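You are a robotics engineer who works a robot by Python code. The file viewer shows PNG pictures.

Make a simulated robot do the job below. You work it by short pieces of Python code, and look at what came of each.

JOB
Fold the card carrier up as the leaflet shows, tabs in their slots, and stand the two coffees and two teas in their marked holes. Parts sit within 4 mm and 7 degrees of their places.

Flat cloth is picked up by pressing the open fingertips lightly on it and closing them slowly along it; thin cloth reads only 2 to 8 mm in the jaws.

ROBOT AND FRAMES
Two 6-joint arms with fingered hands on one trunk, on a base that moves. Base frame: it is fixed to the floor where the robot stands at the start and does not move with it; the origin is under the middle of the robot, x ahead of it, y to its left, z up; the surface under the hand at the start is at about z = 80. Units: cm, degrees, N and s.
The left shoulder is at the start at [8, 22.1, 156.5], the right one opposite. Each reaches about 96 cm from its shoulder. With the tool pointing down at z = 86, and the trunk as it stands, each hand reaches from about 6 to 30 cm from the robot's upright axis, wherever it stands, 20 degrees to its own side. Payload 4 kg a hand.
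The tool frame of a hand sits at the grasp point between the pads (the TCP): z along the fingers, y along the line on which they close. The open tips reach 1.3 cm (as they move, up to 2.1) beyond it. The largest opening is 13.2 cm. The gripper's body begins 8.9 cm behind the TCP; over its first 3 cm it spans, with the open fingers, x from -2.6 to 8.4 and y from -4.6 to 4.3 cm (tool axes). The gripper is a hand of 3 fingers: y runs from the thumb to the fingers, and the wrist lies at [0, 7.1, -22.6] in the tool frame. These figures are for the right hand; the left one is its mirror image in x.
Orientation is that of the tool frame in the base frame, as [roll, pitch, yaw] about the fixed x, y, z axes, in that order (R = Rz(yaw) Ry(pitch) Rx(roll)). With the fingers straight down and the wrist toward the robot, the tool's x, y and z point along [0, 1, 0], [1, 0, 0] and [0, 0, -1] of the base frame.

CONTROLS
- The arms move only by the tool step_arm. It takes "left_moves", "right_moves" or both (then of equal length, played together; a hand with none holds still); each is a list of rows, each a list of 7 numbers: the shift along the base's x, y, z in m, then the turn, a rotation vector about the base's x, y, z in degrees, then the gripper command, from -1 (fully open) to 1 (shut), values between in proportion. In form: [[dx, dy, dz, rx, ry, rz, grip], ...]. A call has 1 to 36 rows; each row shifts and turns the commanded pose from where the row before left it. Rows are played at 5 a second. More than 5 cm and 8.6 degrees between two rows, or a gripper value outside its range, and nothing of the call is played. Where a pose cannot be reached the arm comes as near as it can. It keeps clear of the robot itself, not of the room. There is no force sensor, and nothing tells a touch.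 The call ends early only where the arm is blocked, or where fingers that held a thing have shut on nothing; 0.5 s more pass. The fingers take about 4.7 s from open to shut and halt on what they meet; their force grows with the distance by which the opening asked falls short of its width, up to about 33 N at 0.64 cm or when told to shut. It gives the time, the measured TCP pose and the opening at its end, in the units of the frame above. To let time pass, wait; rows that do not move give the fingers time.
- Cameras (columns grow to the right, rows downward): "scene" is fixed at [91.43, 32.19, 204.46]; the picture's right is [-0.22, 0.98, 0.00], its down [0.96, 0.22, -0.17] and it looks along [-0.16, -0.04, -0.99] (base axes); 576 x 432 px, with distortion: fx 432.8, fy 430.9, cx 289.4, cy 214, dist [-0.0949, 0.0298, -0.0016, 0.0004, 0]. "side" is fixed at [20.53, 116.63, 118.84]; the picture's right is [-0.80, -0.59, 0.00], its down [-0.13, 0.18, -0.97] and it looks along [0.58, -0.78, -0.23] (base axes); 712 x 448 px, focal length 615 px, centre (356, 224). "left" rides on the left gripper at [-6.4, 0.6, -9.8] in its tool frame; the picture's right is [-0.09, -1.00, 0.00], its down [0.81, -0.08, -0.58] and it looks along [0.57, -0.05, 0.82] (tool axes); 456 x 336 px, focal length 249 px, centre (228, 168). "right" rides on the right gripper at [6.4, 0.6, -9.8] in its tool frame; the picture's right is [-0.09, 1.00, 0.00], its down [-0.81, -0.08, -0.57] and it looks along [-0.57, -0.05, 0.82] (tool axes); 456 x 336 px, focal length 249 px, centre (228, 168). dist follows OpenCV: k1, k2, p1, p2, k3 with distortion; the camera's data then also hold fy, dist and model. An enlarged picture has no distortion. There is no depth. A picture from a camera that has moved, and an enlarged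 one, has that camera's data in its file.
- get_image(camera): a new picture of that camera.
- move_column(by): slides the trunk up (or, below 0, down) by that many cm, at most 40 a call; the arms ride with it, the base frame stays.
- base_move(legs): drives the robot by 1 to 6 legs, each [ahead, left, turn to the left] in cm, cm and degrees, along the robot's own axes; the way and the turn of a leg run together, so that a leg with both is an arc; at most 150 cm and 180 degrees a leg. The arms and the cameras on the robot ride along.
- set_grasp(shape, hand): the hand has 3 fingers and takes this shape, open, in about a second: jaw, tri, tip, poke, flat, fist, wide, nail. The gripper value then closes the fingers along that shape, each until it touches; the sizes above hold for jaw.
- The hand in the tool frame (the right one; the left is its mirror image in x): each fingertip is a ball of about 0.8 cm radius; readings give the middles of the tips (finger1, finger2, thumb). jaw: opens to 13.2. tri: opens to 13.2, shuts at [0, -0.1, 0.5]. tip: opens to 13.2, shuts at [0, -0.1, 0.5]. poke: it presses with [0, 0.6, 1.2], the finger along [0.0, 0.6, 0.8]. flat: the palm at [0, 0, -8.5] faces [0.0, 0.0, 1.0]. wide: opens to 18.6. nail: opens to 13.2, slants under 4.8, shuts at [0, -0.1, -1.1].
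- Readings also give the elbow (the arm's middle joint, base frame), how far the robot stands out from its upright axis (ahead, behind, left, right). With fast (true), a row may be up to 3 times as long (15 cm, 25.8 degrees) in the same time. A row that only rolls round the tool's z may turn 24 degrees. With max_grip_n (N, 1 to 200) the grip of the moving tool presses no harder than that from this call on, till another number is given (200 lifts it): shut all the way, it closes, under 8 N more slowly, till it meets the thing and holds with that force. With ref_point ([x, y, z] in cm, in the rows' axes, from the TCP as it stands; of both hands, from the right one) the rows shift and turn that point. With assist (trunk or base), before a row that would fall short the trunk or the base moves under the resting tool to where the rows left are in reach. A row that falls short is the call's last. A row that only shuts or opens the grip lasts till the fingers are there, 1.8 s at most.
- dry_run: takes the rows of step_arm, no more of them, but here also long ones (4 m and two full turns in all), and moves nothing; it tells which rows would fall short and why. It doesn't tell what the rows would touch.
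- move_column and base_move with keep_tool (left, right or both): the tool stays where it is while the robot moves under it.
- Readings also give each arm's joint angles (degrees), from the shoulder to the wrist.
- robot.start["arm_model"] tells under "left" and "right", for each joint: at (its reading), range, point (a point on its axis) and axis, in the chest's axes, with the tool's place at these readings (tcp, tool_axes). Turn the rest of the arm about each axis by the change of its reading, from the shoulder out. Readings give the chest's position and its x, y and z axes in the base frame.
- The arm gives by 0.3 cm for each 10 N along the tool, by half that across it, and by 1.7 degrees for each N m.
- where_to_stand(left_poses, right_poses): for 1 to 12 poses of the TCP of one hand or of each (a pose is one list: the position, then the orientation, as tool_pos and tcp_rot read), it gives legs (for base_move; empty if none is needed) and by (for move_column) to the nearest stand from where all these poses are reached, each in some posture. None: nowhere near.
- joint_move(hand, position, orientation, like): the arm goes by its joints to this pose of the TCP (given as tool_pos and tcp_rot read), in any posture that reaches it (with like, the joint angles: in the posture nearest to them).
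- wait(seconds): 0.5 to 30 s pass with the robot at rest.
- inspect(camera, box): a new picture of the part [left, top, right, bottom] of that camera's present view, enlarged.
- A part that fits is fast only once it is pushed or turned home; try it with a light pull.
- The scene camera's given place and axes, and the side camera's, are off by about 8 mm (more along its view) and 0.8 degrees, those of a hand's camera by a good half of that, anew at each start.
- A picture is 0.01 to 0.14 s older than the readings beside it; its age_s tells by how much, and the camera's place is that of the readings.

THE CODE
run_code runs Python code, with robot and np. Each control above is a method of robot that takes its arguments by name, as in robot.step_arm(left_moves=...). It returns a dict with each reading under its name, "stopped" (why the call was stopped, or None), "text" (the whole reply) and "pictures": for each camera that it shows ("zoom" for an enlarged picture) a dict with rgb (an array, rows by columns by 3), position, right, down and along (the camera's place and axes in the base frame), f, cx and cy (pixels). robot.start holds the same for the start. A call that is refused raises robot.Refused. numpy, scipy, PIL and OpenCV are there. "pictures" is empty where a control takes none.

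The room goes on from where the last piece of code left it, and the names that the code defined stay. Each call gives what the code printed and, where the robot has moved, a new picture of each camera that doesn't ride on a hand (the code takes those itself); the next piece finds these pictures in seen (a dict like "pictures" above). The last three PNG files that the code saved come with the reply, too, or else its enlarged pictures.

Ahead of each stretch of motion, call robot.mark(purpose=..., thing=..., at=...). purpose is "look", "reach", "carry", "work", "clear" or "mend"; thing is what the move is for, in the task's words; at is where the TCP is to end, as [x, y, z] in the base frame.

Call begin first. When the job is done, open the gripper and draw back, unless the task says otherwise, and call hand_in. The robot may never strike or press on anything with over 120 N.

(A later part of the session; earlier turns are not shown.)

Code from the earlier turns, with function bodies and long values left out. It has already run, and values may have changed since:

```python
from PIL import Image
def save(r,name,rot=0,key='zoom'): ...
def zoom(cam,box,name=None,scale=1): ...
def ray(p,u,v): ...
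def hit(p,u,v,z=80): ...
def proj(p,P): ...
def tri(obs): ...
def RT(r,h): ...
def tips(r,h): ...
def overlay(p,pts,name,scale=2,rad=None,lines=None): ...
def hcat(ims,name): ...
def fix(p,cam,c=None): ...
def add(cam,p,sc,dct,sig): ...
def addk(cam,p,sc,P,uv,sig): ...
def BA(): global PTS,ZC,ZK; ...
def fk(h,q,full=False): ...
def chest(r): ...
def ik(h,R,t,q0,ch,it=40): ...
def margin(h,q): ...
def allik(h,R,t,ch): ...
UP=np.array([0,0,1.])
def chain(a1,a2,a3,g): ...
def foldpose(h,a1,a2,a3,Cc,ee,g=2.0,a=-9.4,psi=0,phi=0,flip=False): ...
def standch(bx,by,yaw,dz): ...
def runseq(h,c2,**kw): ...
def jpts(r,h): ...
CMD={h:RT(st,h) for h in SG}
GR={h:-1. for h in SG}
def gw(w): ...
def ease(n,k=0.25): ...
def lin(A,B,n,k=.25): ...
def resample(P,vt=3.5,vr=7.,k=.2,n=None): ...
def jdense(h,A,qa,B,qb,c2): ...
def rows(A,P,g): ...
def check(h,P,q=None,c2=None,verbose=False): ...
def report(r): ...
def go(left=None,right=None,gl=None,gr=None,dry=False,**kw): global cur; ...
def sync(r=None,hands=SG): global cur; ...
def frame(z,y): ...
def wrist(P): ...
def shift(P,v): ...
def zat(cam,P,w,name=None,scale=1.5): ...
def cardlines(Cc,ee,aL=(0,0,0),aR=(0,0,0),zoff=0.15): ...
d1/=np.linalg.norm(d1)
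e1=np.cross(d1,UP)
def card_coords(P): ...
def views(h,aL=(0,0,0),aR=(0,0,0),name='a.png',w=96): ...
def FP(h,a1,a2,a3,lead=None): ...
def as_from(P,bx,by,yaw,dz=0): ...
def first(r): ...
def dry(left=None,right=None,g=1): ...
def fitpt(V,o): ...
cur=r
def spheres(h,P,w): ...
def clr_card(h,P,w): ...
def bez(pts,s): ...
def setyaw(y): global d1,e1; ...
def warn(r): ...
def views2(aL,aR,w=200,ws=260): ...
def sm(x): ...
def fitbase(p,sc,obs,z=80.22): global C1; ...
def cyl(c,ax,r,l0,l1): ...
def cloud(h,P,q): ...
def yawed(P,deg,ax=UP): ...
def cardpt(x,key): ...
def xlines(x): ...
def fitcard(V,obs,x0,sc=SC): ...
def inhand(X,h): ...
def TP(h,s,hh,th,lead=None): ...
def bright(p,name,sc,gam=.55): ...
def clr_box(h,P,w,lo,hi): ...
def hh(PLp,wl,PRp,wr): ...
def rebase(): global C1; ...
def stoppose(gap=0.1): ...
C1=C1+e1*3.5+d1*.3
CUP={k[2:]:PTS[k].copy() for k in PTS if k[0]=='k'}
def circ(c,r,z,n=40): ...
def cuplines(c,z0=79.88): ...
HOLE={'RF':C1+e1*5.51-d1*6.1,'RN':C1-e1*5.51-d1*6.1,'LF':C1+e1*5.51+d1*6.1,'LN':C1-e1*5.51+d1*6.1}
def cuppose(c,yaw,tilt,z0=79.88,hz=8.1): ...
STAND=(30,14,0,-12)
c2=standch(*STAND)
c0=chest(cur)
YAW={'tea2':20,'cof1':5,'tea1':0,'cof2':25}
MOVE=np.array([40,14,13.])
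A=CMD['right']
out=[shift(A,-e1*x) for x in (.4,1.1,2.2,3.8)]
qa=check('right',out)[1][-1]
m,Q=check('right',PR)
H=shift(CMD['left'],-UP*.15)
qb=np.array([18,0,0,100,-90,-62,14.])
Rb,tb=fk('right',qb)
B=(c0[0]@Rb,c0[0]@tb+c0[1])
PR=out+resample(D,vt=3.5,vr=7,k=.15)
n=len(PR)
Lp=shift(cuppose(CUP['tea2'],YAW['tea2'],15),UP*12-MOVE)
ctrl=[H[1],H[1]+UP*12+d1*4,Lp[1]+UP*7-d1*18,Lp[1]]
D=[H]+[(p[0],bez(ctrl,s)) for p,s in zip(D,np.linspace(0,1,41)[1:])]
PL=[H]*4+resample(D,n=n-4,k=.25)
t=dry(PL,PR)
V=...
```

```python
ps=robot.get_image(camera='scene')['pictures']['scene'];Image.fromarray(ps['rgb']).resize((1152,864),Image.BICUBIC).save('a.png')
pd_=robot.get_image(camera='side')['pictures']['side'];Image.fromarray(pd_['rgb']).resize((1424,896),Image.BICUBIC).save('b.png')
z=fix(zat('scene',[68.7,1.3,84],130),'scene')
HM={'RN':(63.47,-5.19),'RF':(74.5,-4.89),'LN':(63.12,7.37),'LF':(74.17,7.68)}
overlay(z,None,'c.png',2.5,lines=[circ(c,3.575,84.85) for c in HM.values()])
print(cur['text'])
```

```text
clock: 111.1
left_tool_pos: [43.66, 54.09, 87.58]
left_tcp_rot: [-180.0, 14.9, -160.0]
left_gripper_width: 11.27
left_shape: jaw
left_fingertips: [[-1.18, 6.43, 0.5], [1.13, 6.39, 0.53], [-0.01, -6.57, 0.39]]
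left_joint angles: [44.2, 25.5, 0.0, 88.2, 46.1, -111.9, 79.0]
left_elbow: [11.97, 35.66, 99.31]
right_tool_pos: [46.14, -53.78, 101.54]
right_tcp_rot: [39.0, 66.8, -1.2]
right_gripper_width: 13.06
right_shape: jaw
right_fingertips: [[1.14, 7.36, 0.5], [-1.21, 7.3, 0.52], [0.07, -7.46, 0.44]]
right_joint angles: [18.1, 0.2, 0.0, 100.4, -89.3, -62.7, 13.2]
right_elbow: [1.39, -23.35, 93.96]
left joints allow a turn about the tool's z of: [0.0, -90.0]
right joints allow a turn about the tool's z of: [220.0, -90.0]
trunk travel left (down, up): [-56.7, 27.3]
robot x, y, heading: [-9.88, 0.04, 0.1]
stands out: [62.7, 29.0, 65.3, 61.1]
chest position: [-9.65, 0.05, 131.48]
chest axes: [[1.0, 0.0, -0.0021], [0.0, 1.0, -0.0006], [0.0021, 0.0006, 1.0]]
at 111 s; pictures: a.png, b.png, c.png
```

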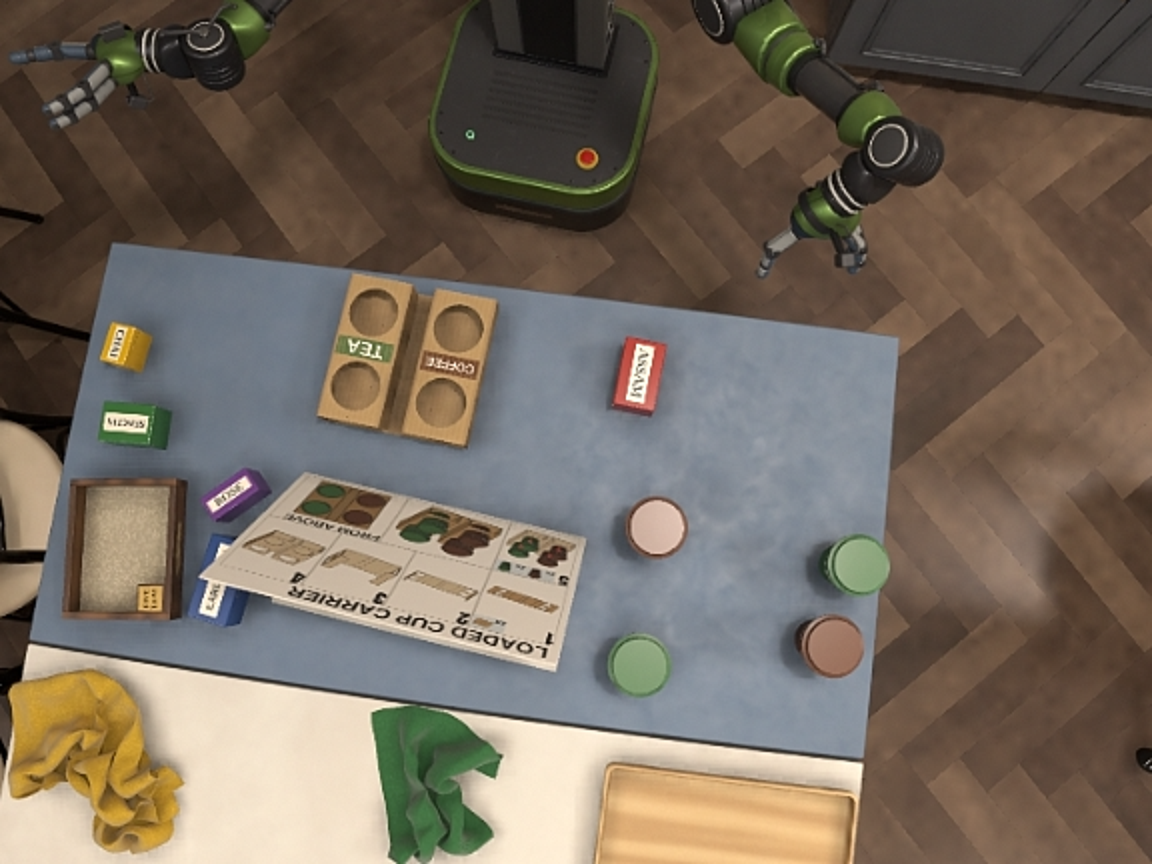

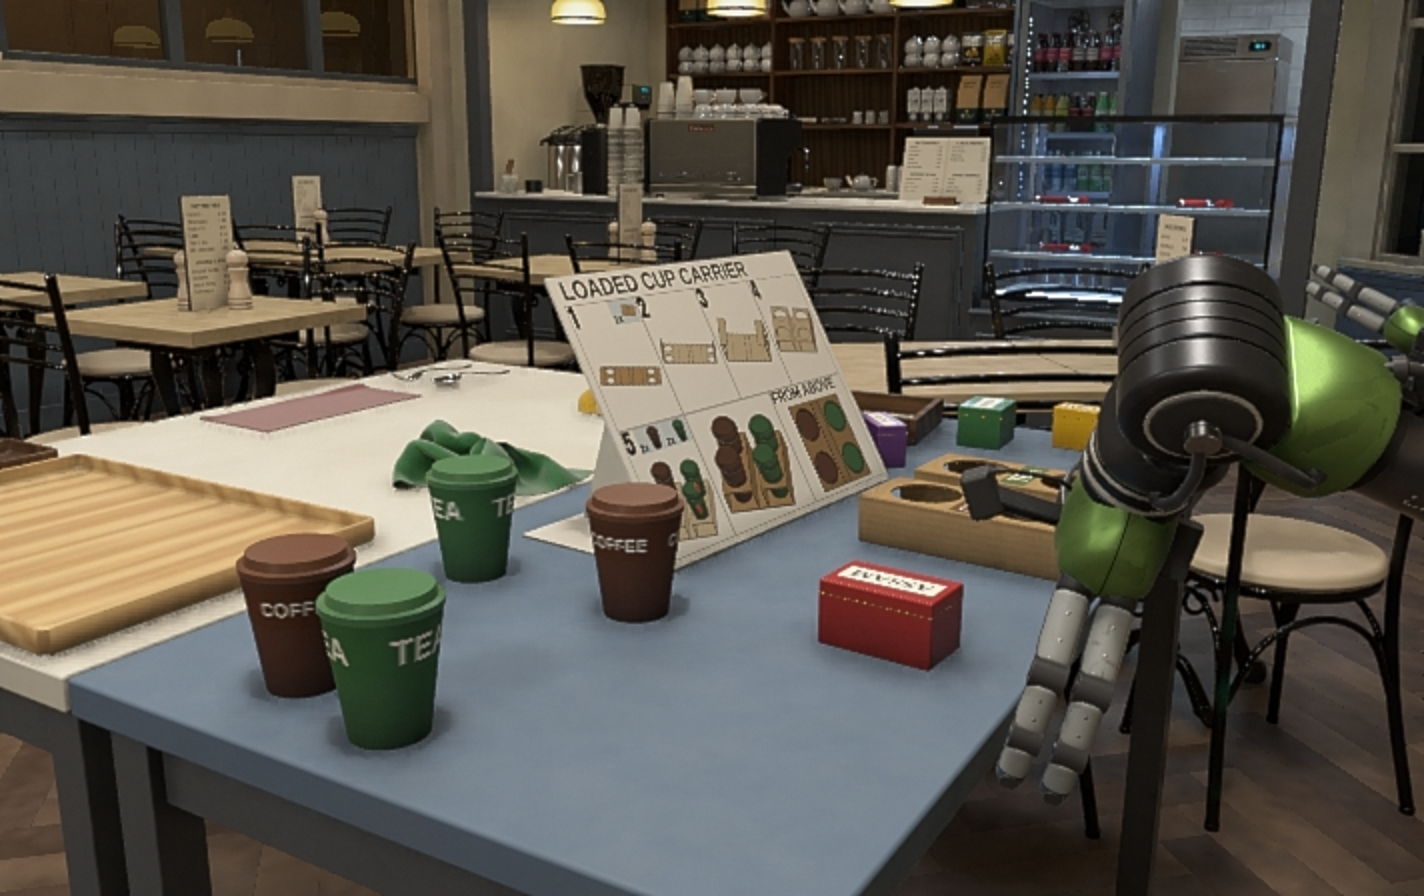

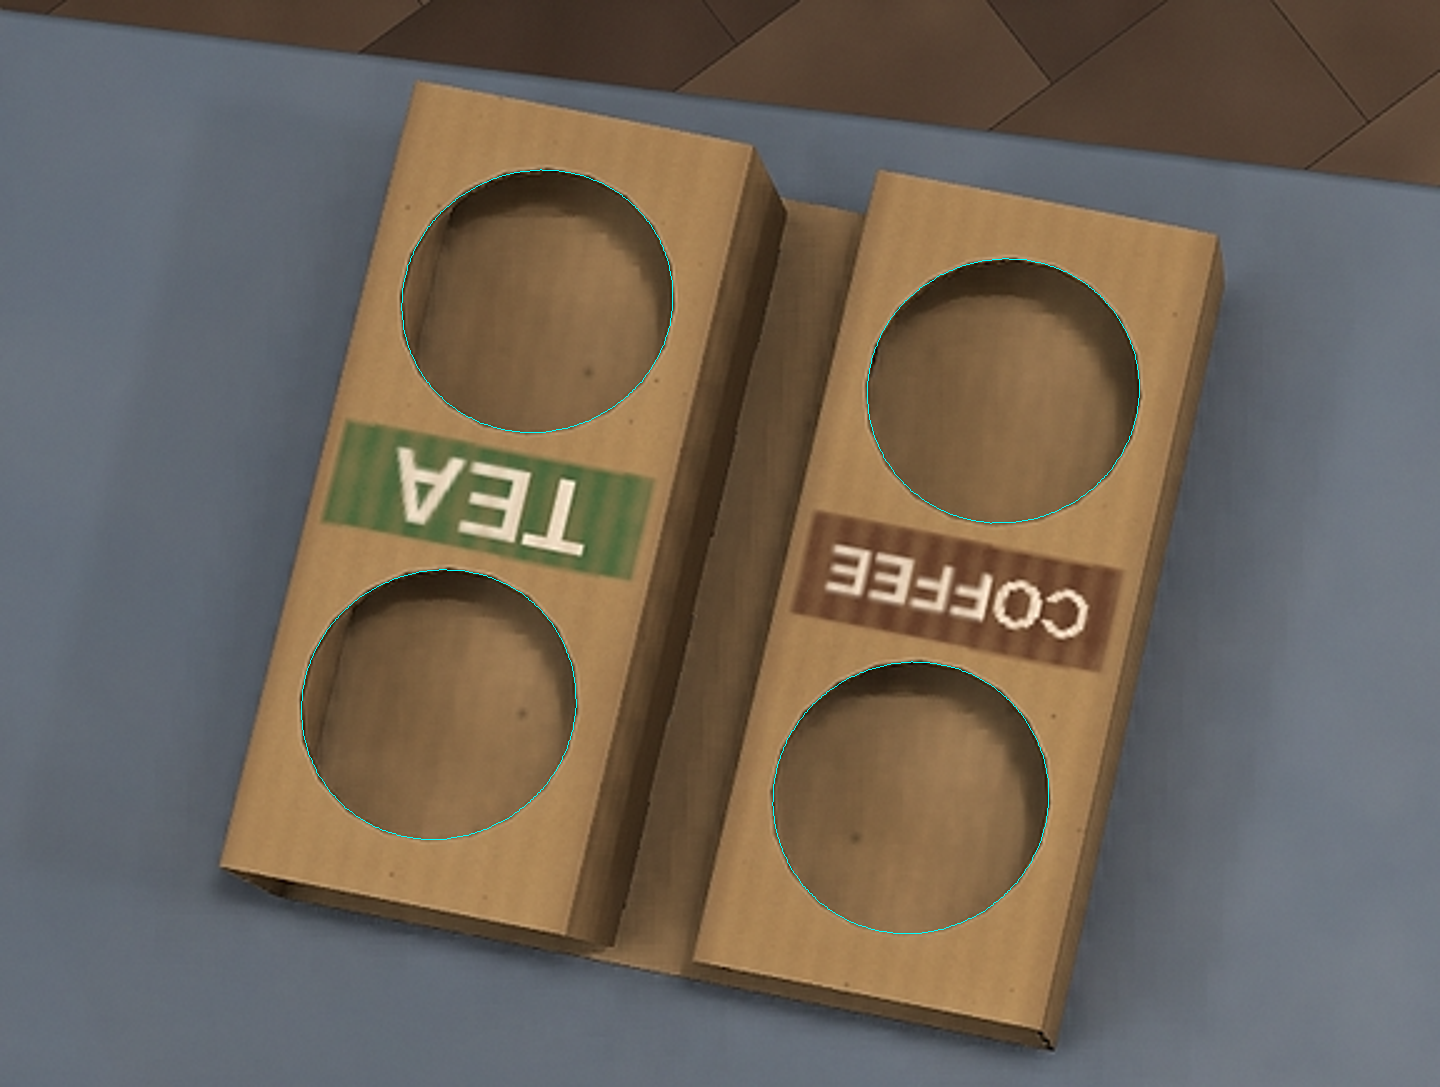

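```python
HOLE={k:np.array([*v,80.2]) for k,v in HM.items()}
G=cuppose(CUP['tea2'],20,15)
robot.mark(purpose='reach',thing='tea',at=[float(x) for x in G[1]])
r=robot.move_column(by=13);print(r['stopped'],r['left_tool_pos'],r['right_tool_pos'])
if r['stopped'] is None and r['left_tool_pos'][2]>98:
    r=robot.base_move(legs=[[40,14,0]])
sync(r);print(r['text'])
pl=fix(robot.get_image(camera='left')['pictures']['left'],'left')
overlay(pl,None,'a.png',2.5,lines=cuplines(CUP['tea2'])+cuplines(CUP['cof2']))
z=fix(zat('side',CUP['tea2']+[0,0,3],260),'side');overlay(z,tips(r,'left'),'b.png',1.8,rad=.8,lines=cuplines(CUP['tea2']))
```

```text
None [43.72, 53.98, 100.46] [46.26, -53.71, 114.6]
clock: 116.3
left_tool_pos: [84.53, 67.83, 100.67]
left_tcp_rot: [-179.9, 15.0, -160.3]
left_gripper_width: 11.27
left_shape: jaw
left_fingertips: [[-1.18, 6.43, 0.5], [1.13, 6.39, 0.53], [-0.01, -6.57, 0.39]]
left_joint angles: [44.3, 25.3, 0.0, 88.4, 46.1, -112.0, 79.1]
left_elbow: [52.89, 49.69, 112.22]
right_tool_pos: [86.56, -40.04, 114.71]
right_tcp_rot: [39.2, 66.6, -1.3]
right_gripper_width: 13.06
right_shape: jaw
right_fingertips: [[1.14, 7.36, 0.5], [-1.21, 7.3, 0.52], [0.07, -7.46, 0.44]]
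right_joint angles: [18.0, 0.1, 0.0, 100.7, -89.2, -62.8, 13.1]
right_elbow: [42.25, -9.4, 106.82]
trunk travel left (down, up): [-69.7, 14.3]
robot x, y, heading: [30.57, 14.41, -0.3]
stands out: [62.5, 29.0, 65.3, 61.1]
chest position: [30.8, 14.17, 144.44]
chest axes: [[1.0, -0.0049, -0.0007], [0.0049, 1.0, -0.0004], [0.0007, 0.0003, 1.0]]
at 116 s; pictures: scene, side, a.png, b.png
```

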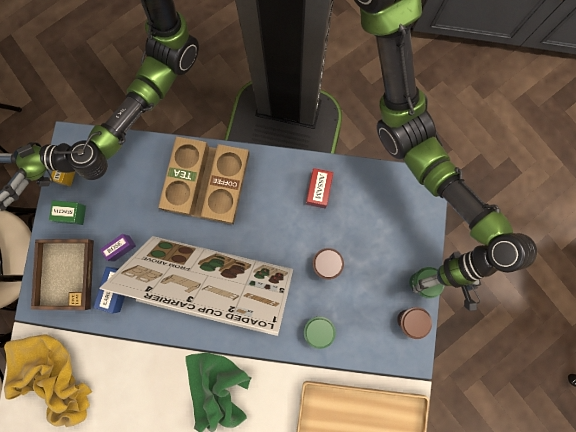

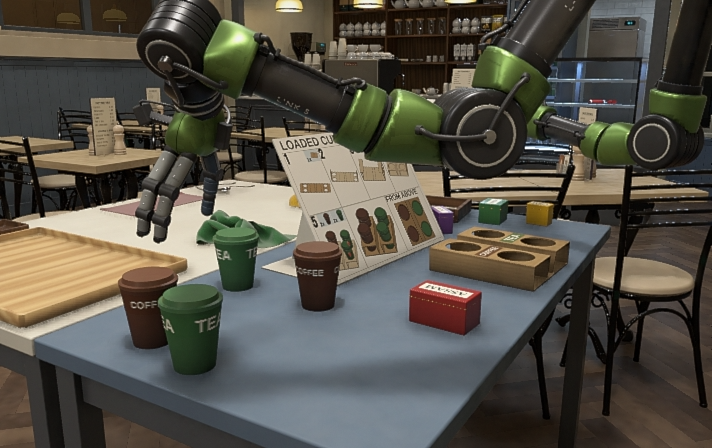

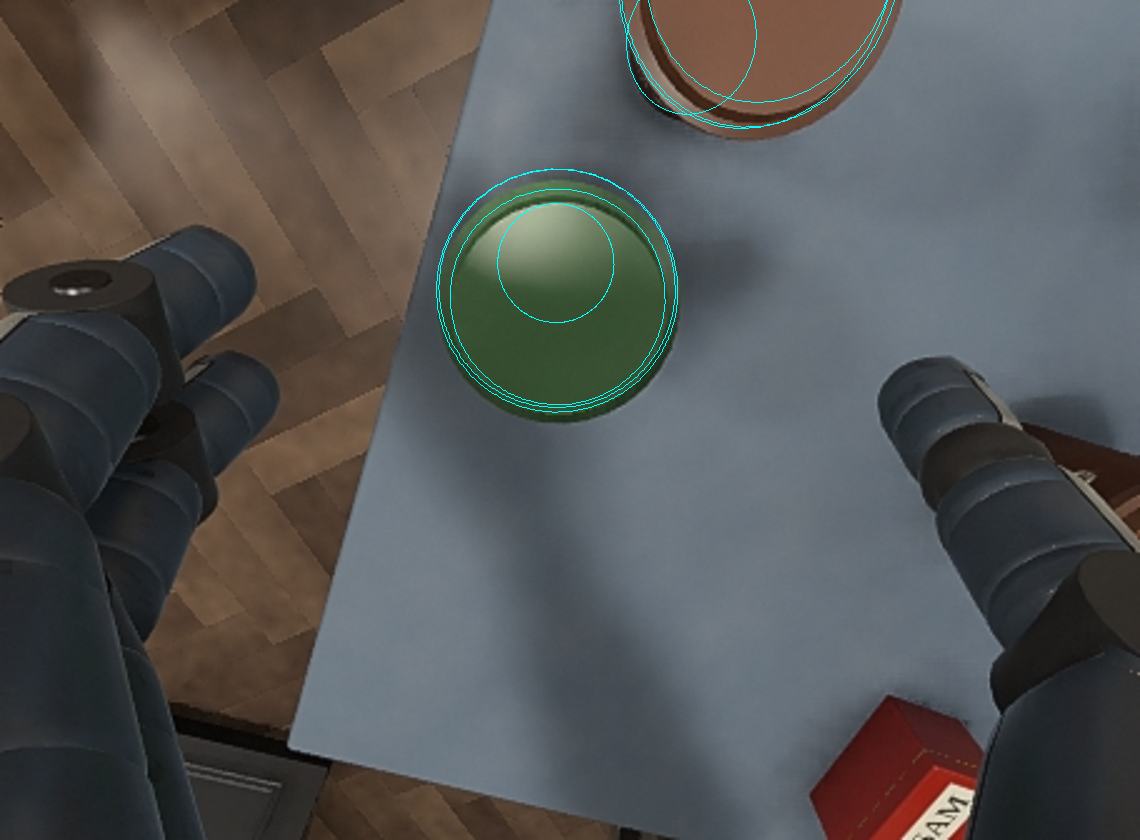

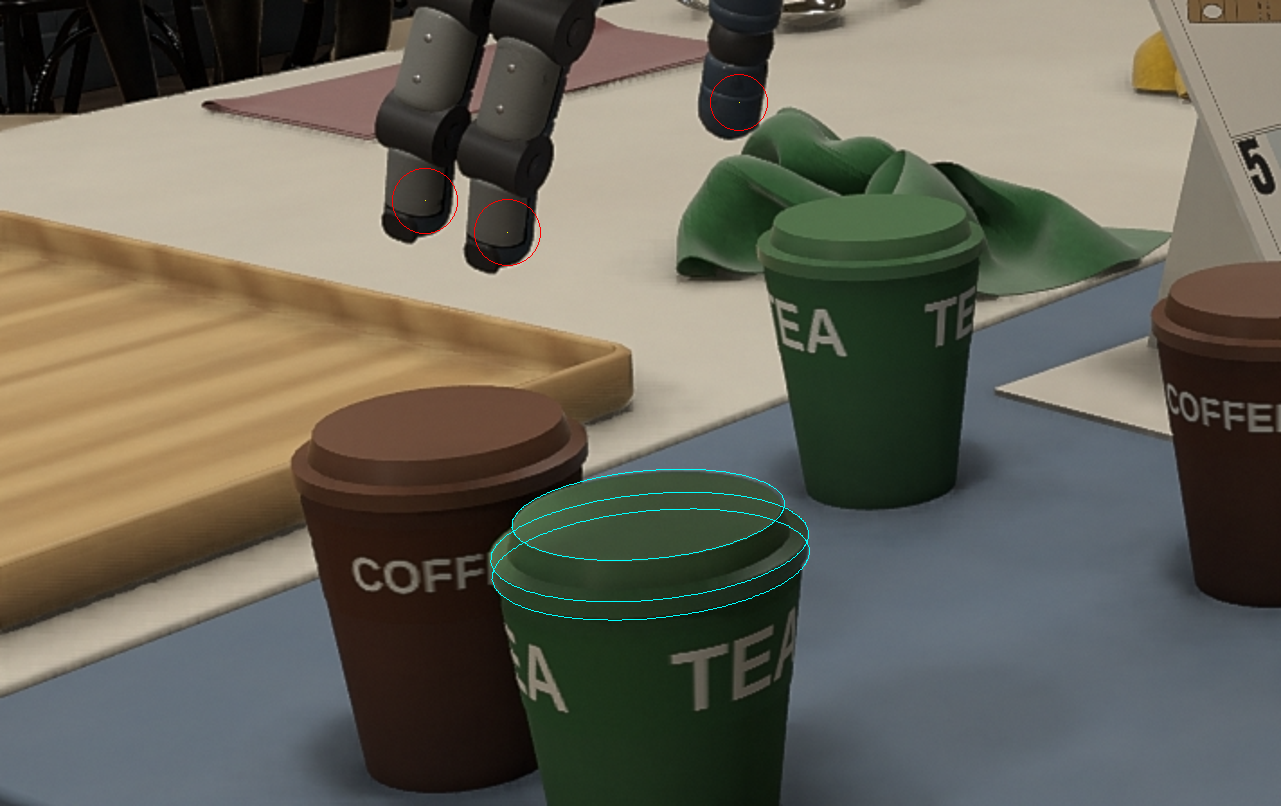

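```python
from scipy.ndimage import map_coordinates,gaussian_filter
from scipy.optimize import least_squares
def fitcirc(p,c,r,z,span=.6,freer=True,angs=None,it=2):
    img=gaussian_filter(p['rgb'].astype(float),(.7,.7,0));H,W=img.shape[:2];c=np.array(c[:2],float);r0=r
    for k in range(it):
        pts=[];ws=[]
        for t in np.radians(np.arange(0,360,4) if angs is None else angs):
            rr=np.linspace(r-span,r+span,41);P=np.stack([c[0]+rr*np.cos(t),c[1]+rr*np.sin(t),np.full(41,z)],1);uv=proj(p,P)
            if uv[:,0].min()<1 or uv[:,0].max()>W-2 or uv[:,1].min()<1 or uv[:,1].max()>H-2: continue
            s=np.stack([map_coordinates(img[...,i],[uv[:,1]-.5,uv[:,0]-.5],order=1) for i in range(3)],1)
            ch=s/(s.sum(1,keepdims=True)+15)
            g=np.linalg.norm(np.gradient(ch,axis=0),axis=1)*600*CHW+np.linalg.norm(np.gradient(s,axis=0),axis=1)*(1-CHW*.7)
            i=g.argmax()
            if 0<i<40: pts.append(P[i,:2]);ws.append(g[i])
        pts=np.array(pts)
        f=lambda x:np.linalg.norm(pts-x[:2],axis=1)-(x[2] if freer else r0)
        s=least_squares(f,[*c,r],loss='cauchy',f_scale=.05);c=s.x[:2];r=s.x[2] if freer else r0;span*=.5
    return c,r,int((abs(f(s.x))<.08).sum())
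CHW=1
c,rr,n=fitcirc(pl,CUP['tea2'][:2]-[.35,.13],4.15,89.5);print(c,rr,n,c-CUP['tea2'][:2])
c2,rr2,n=fitcirc(pl,CUP['cof2'][:2]-[.35,.13],4.15,89.4,freer=False);print(c2,rr2,n,c2-CUP['cof2'][:2])
overlay(pl,None,'a.png',2.5,lines=cuplines(c)+cuplines(c2))
print(GR)
```

```text
[83.6  67.72] 4.184872095781161 89 [-0.31 -0.2 ]
[94.8  66.29] 4.15 30 [-0.29 -0.25]
{'left': -0.696969696969697, 'right': -1.0}
at 116 s; pictures: a.png
```

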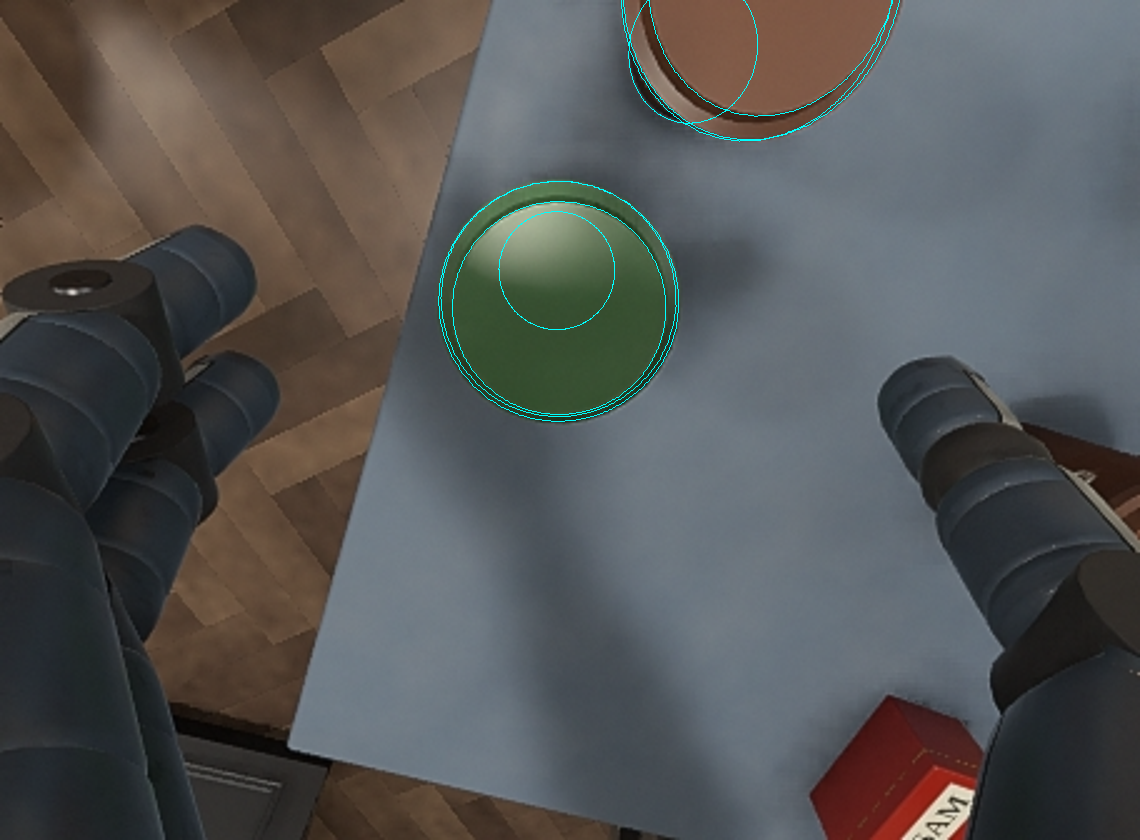

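```python
OFF=np.array([-.3,-.2])
G=cuppose(CUP['tea2'][:2]+OFF,20,15)
P=lin(CMD['left'],G,7,.3);print(dry(P,g=GR['left']))
robot.mark(purpose='reach',thing='tea',at=[float(x) for x in G[1]])
r=go(P,gl=np.linspace(GR['left'],gw(10.2),7),max_grip_n=12);warn(r)
pl=fix(robot.get_image(camera='left')['pictures']['left'],'left')
overlay(pl,tips(r,'left'),'a.png',2.5,rad=.8,lines=cuplines(CUP['tea2'][:2]+OFF))
z=fix(zat('side',CUP['tea2']+[0,0,-2],200),'side');overlay(z,tips(r,'left'),'b.png',1.8,rad=.8,lines=cuplines(CUP['tea2']))
```

```text
['every row is in reach']
left [83.7  67.55 88.36] err [ 0.2  -0.13 -0.05] [-0.12  0.06 -0.13] w 10.21 [ 45.  21.   0.  74.  42. -99.  65.]
right [ 86.72 -39.93 114.54] err [ 0.16  0.11 -0.17] [-0.04  0.2   0.09] w 13.06 [ 18.   0.   0. 100. -89. -63.  13.]
stopped None clock 118.3 chest [31.1, 14.12, 144.39]
[]
at 118 s; pictures: scene, side, a.png, b.png
```

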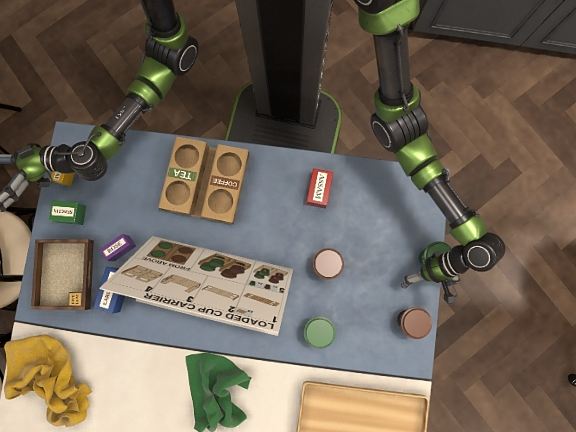

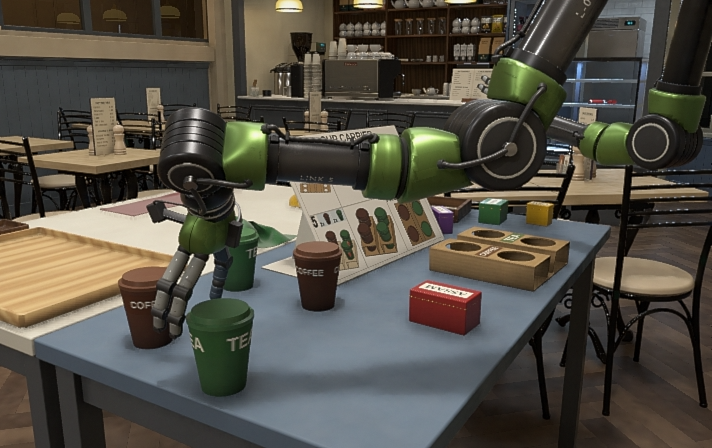

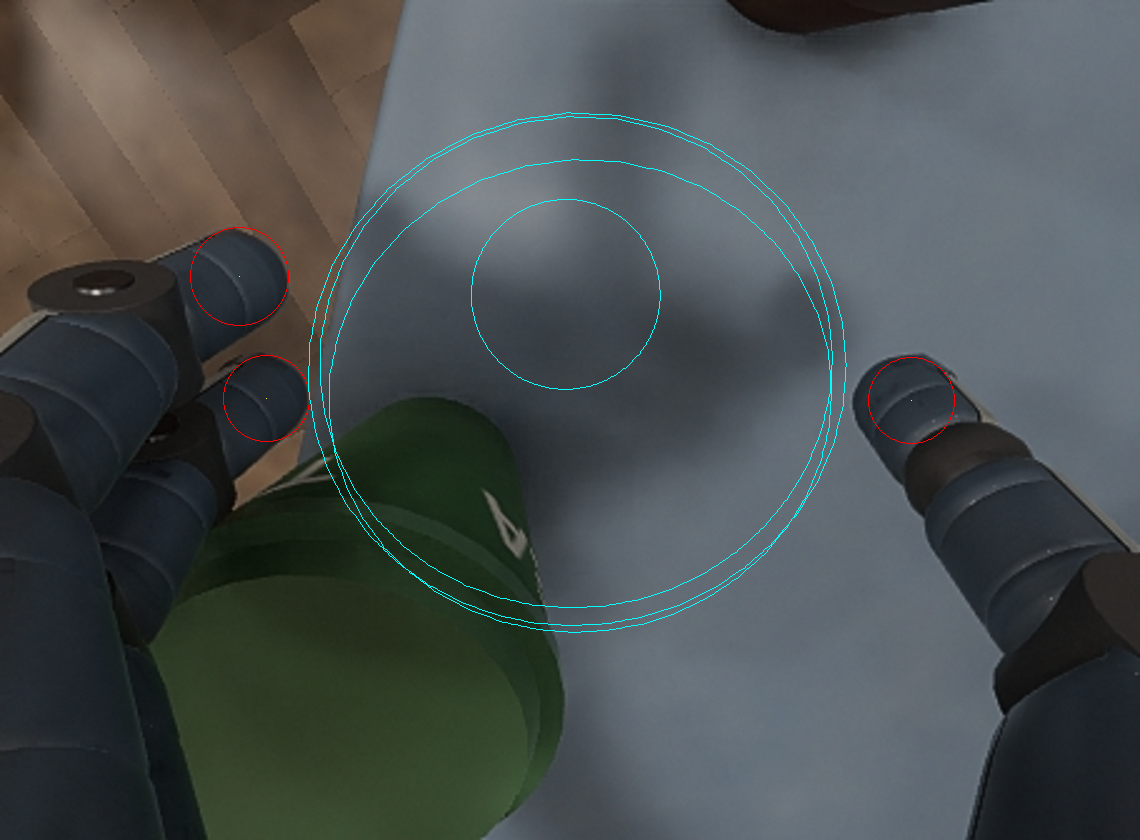

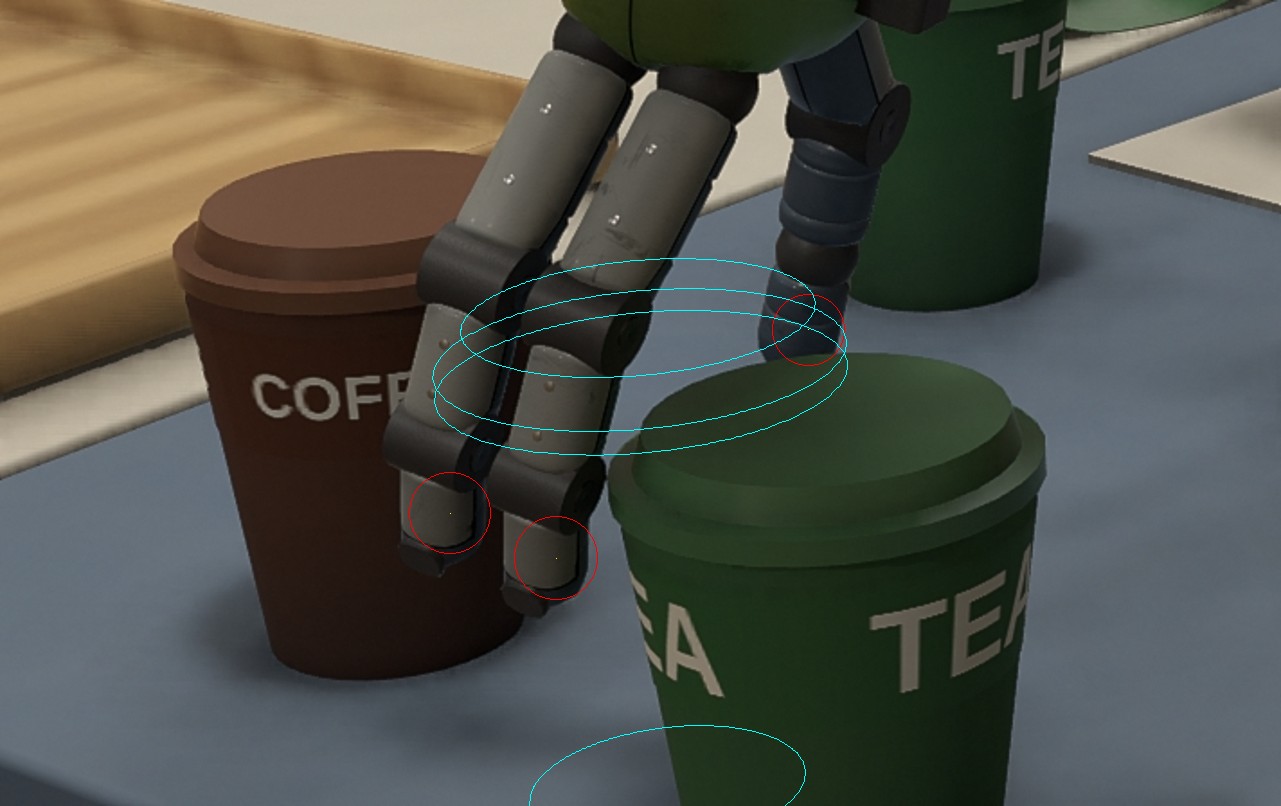

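```python
print(r['text'])
z=fix(zat('side',CUP['tea2']+[-5,0,-4],240),'side')
ps=fix(zat('scene',CUP['tea2']+[-3,0,0],130),'scene')
pl=fix(robot.get_image(camera='left')['pictures']['left'],'left')
z0=fix(zat('side',CUP['tea2']+[0,0,-2],200),'side')
c=hit(z0,827/1.8,420/1.8,90.49);print(c)
overlay(z,None,'a.png',1.8,lines=cuplines(c));overlay(ps,None,'b.png',2,lines=cuplines(c)+cuplines(CUP['cof2']));overlay(pl,None,'c.png',2.5,lines=cuplines(c[:2]+OFF))
```

```text
clock: 118.3
left_tool_pos: [83.7, 67.55, 88.36]
left_tcp_rot: [-179.9, 14.9, -160.1]
left_gripper_width: 10.21
left_shape: jaw
left_fingertips: [[-1.23, 5.85, 0.45], [1.18, 5.87, 0.47], [0.04, -6.06, 0.42]]
left_joint angles: [44.9, 21.1, 0.0, 74.3, 42.5, -99.2, 65.4]
left_elbow: [50.86, 47.8, 111.07]
right_tool_pos: [86.72, -39.93, 114.54]
right_tcp_rot: [39.1, 66.8, -1.3]
right_gripper_width: 13.06
right_shape: jaw
right_fingertips: [[1.14, 7.36, 0.5], [-1.21, 7.3, 0.52], [0.07, -7.46, 0.44]]
right_joint angles: [18.0, 0.2, 0.0, 100.5, -89.2, -62.8, 13.1]
right_elbow: [42.53, -8.92, 106.94]
left joints allow a turn about the tool's z of: [40.0, -100.0]
trunk travel left (down, up): [-69.7, 14.3]
robot x, y, heading: [30.59, 14.41, -0.3]
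stands out: [62.7, 29.0, 65.1, 61.0]
chest position: [31.1, 14.12, 144.39]
chest axes: [[1.0, -0.0049, -0.002], [0.0049, 1.0, -0.0006], [0.002, 0.0006, 1.0]]
[76.39 69.54 90.49]
at 118 s; pictures: a.png, b.png, c.png
```

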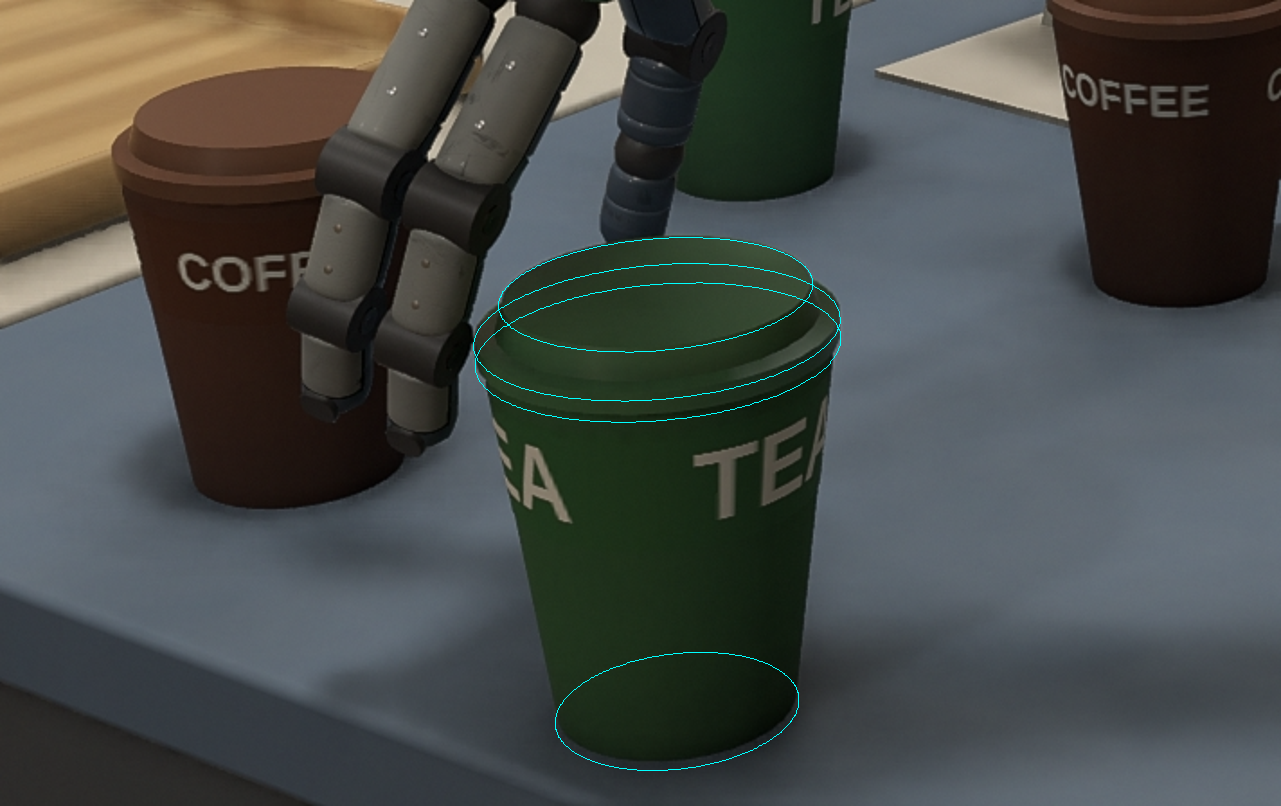

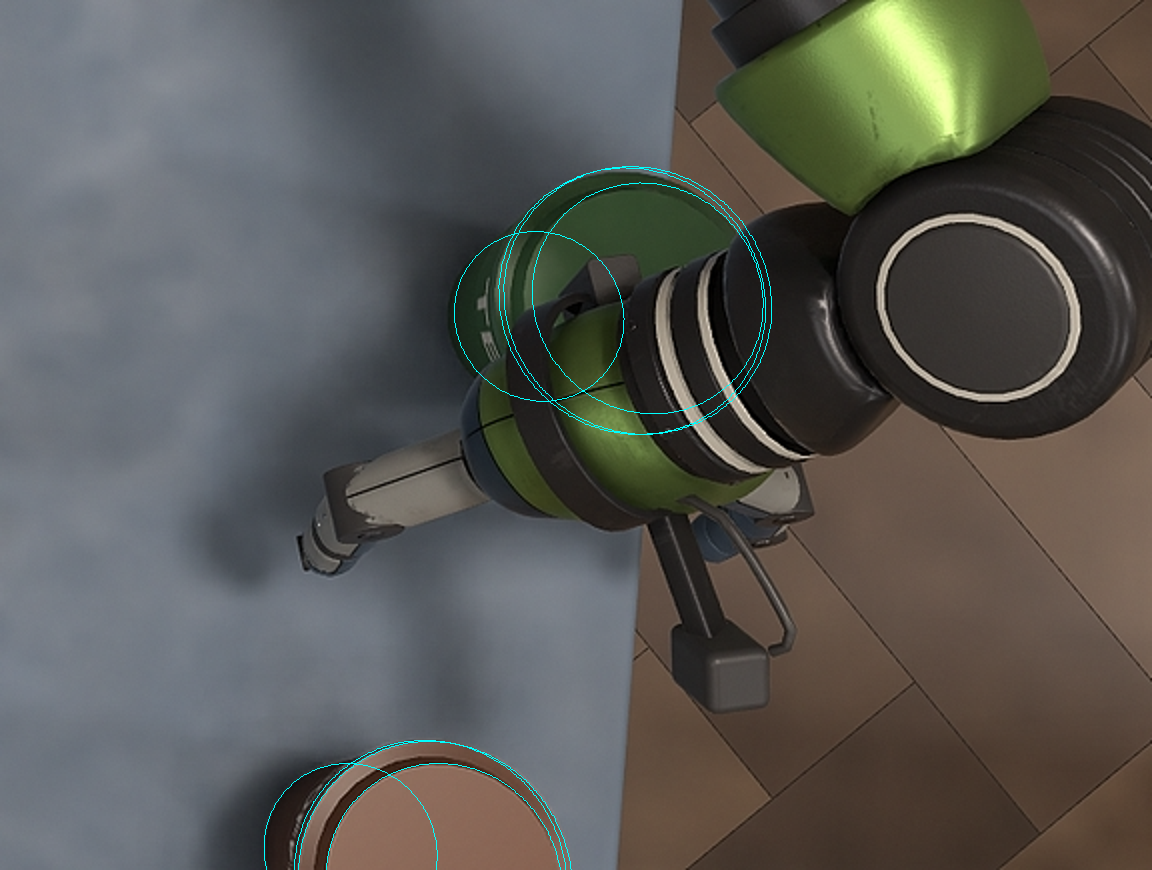

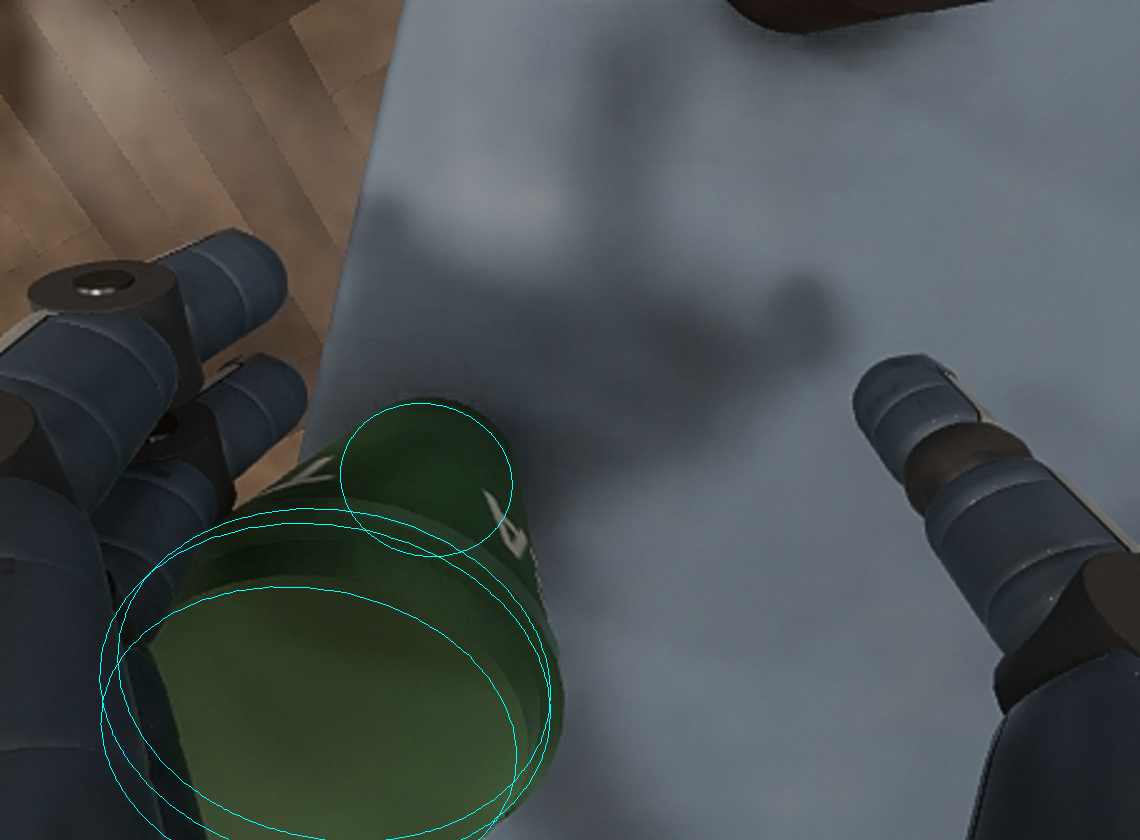

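```python
c1,_,n=fitcirc(pl,[76.22,69.18],4.15,89.1,span=.3,freer=False,angs=np.arange(-80,10,3));print(c1,n)
c2,_,n=fitcirc(ps,[76.52,69.38],4.15,89.5,span=.3,freer=False,angs=np.arange(135,215,3));print(c2,n)
CUP['tea2']=np.array([76.52,69.38,90.49])
overlay(z,None,'a.png',1.8,lines=cuplines(CUP['tea2']));overlay(pl,None,'c.png',2.5,lines=cuplines(CUP['tea2'][:2]+OFF))
def cupdist(P,w,c,z0=79.88):
    S,rad=spheres('left',P,w);rho=np.linalg.norm(S[:,:2]-np.array(c[:2]),axis=1);h=S[:,2]-z0
    prof=np.concatenate([np.linspace(a,b,15) for a,b in [((2.85,0),(3.95,9.1)),((4.18,9.15),(4.18,9.7)),((3.7,9.7),(3.55,10.6)),((3.55,10.6),(0,10.6))]])
    d=np.sqrt((rho[:,None]-prof[:,0])**2+(h[:,None]-prof[:,1])**2).min(1)
    ins=(h<10.6)&(h>0)&(rho<np.interp(h,[0,9.1,9.7,10.6],[2.85,3.95,4.15,3.55]))
    return (np.where(ins,-d,d)-rad).min()
A=CMD['left'];G=cuppose(CUP['tea2'][:2]+OFF-[.15,-.1],20,15)
yv=A[0][:,1];f=np.array([np.cos(np.radians(20)),np.sin(np.radians(20)),0])
dl=G[1]-A[1];print(dl@f,dl@yv)
ctrl=[A[1],A[1]+yv*3+f*.8,G[1]+f*5,G[1]]
P=resample([(G[0],bez(ctrl,s)) for s in np.linspace(0,1,40)],n=9,k=.3)
ws=np.array([10.7,11.2,11.4,11.4,11.4,11.4,11.4,11.4,11.4])
print([round(cupdist(p,10.2,CUP['tea2'][:2]+OFF),2) for p in [A]+P]);print([round(cupdist(p,11.4,CUP['cof2'][:2]+OFF),2) for p in P]);print(dry(P,g=gw(11.4)))
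# other things unchanged?
pw=fix(robot.get_image(camera='scene')['pictures']['scene'],'scene')
overlay(pw,None,'b.png',2.5,lines=[circ(c,3.575,84.85) for c in HOLE.values()]+[circ(c,3.55,90.49) for c in CUP.values()])
```

```text
[76.39 69.23] 22
[76.64 69.32] 27
-6.555485043751664 4.045479071710567
[np.float64(0.04), np.float64(0.34), np.float64(0.86), np.float64(1.24), np.float64(1.19), np.float64(1.01), np.float64(0.88), np.float64(0.55), np.float64(0.46), np.float64(0.49)]
[np.float64(4.95), np.float64(4.87), np.float64(5.42), np.float64(6.53), np.float64(7.78), np.float64(9.05), np.float64(10.31), np.float64(11.25), np.float64(11.71)]
['every row is in reach']
at 118 s; pictures: scene, side, a.png, c.png, b.png
```

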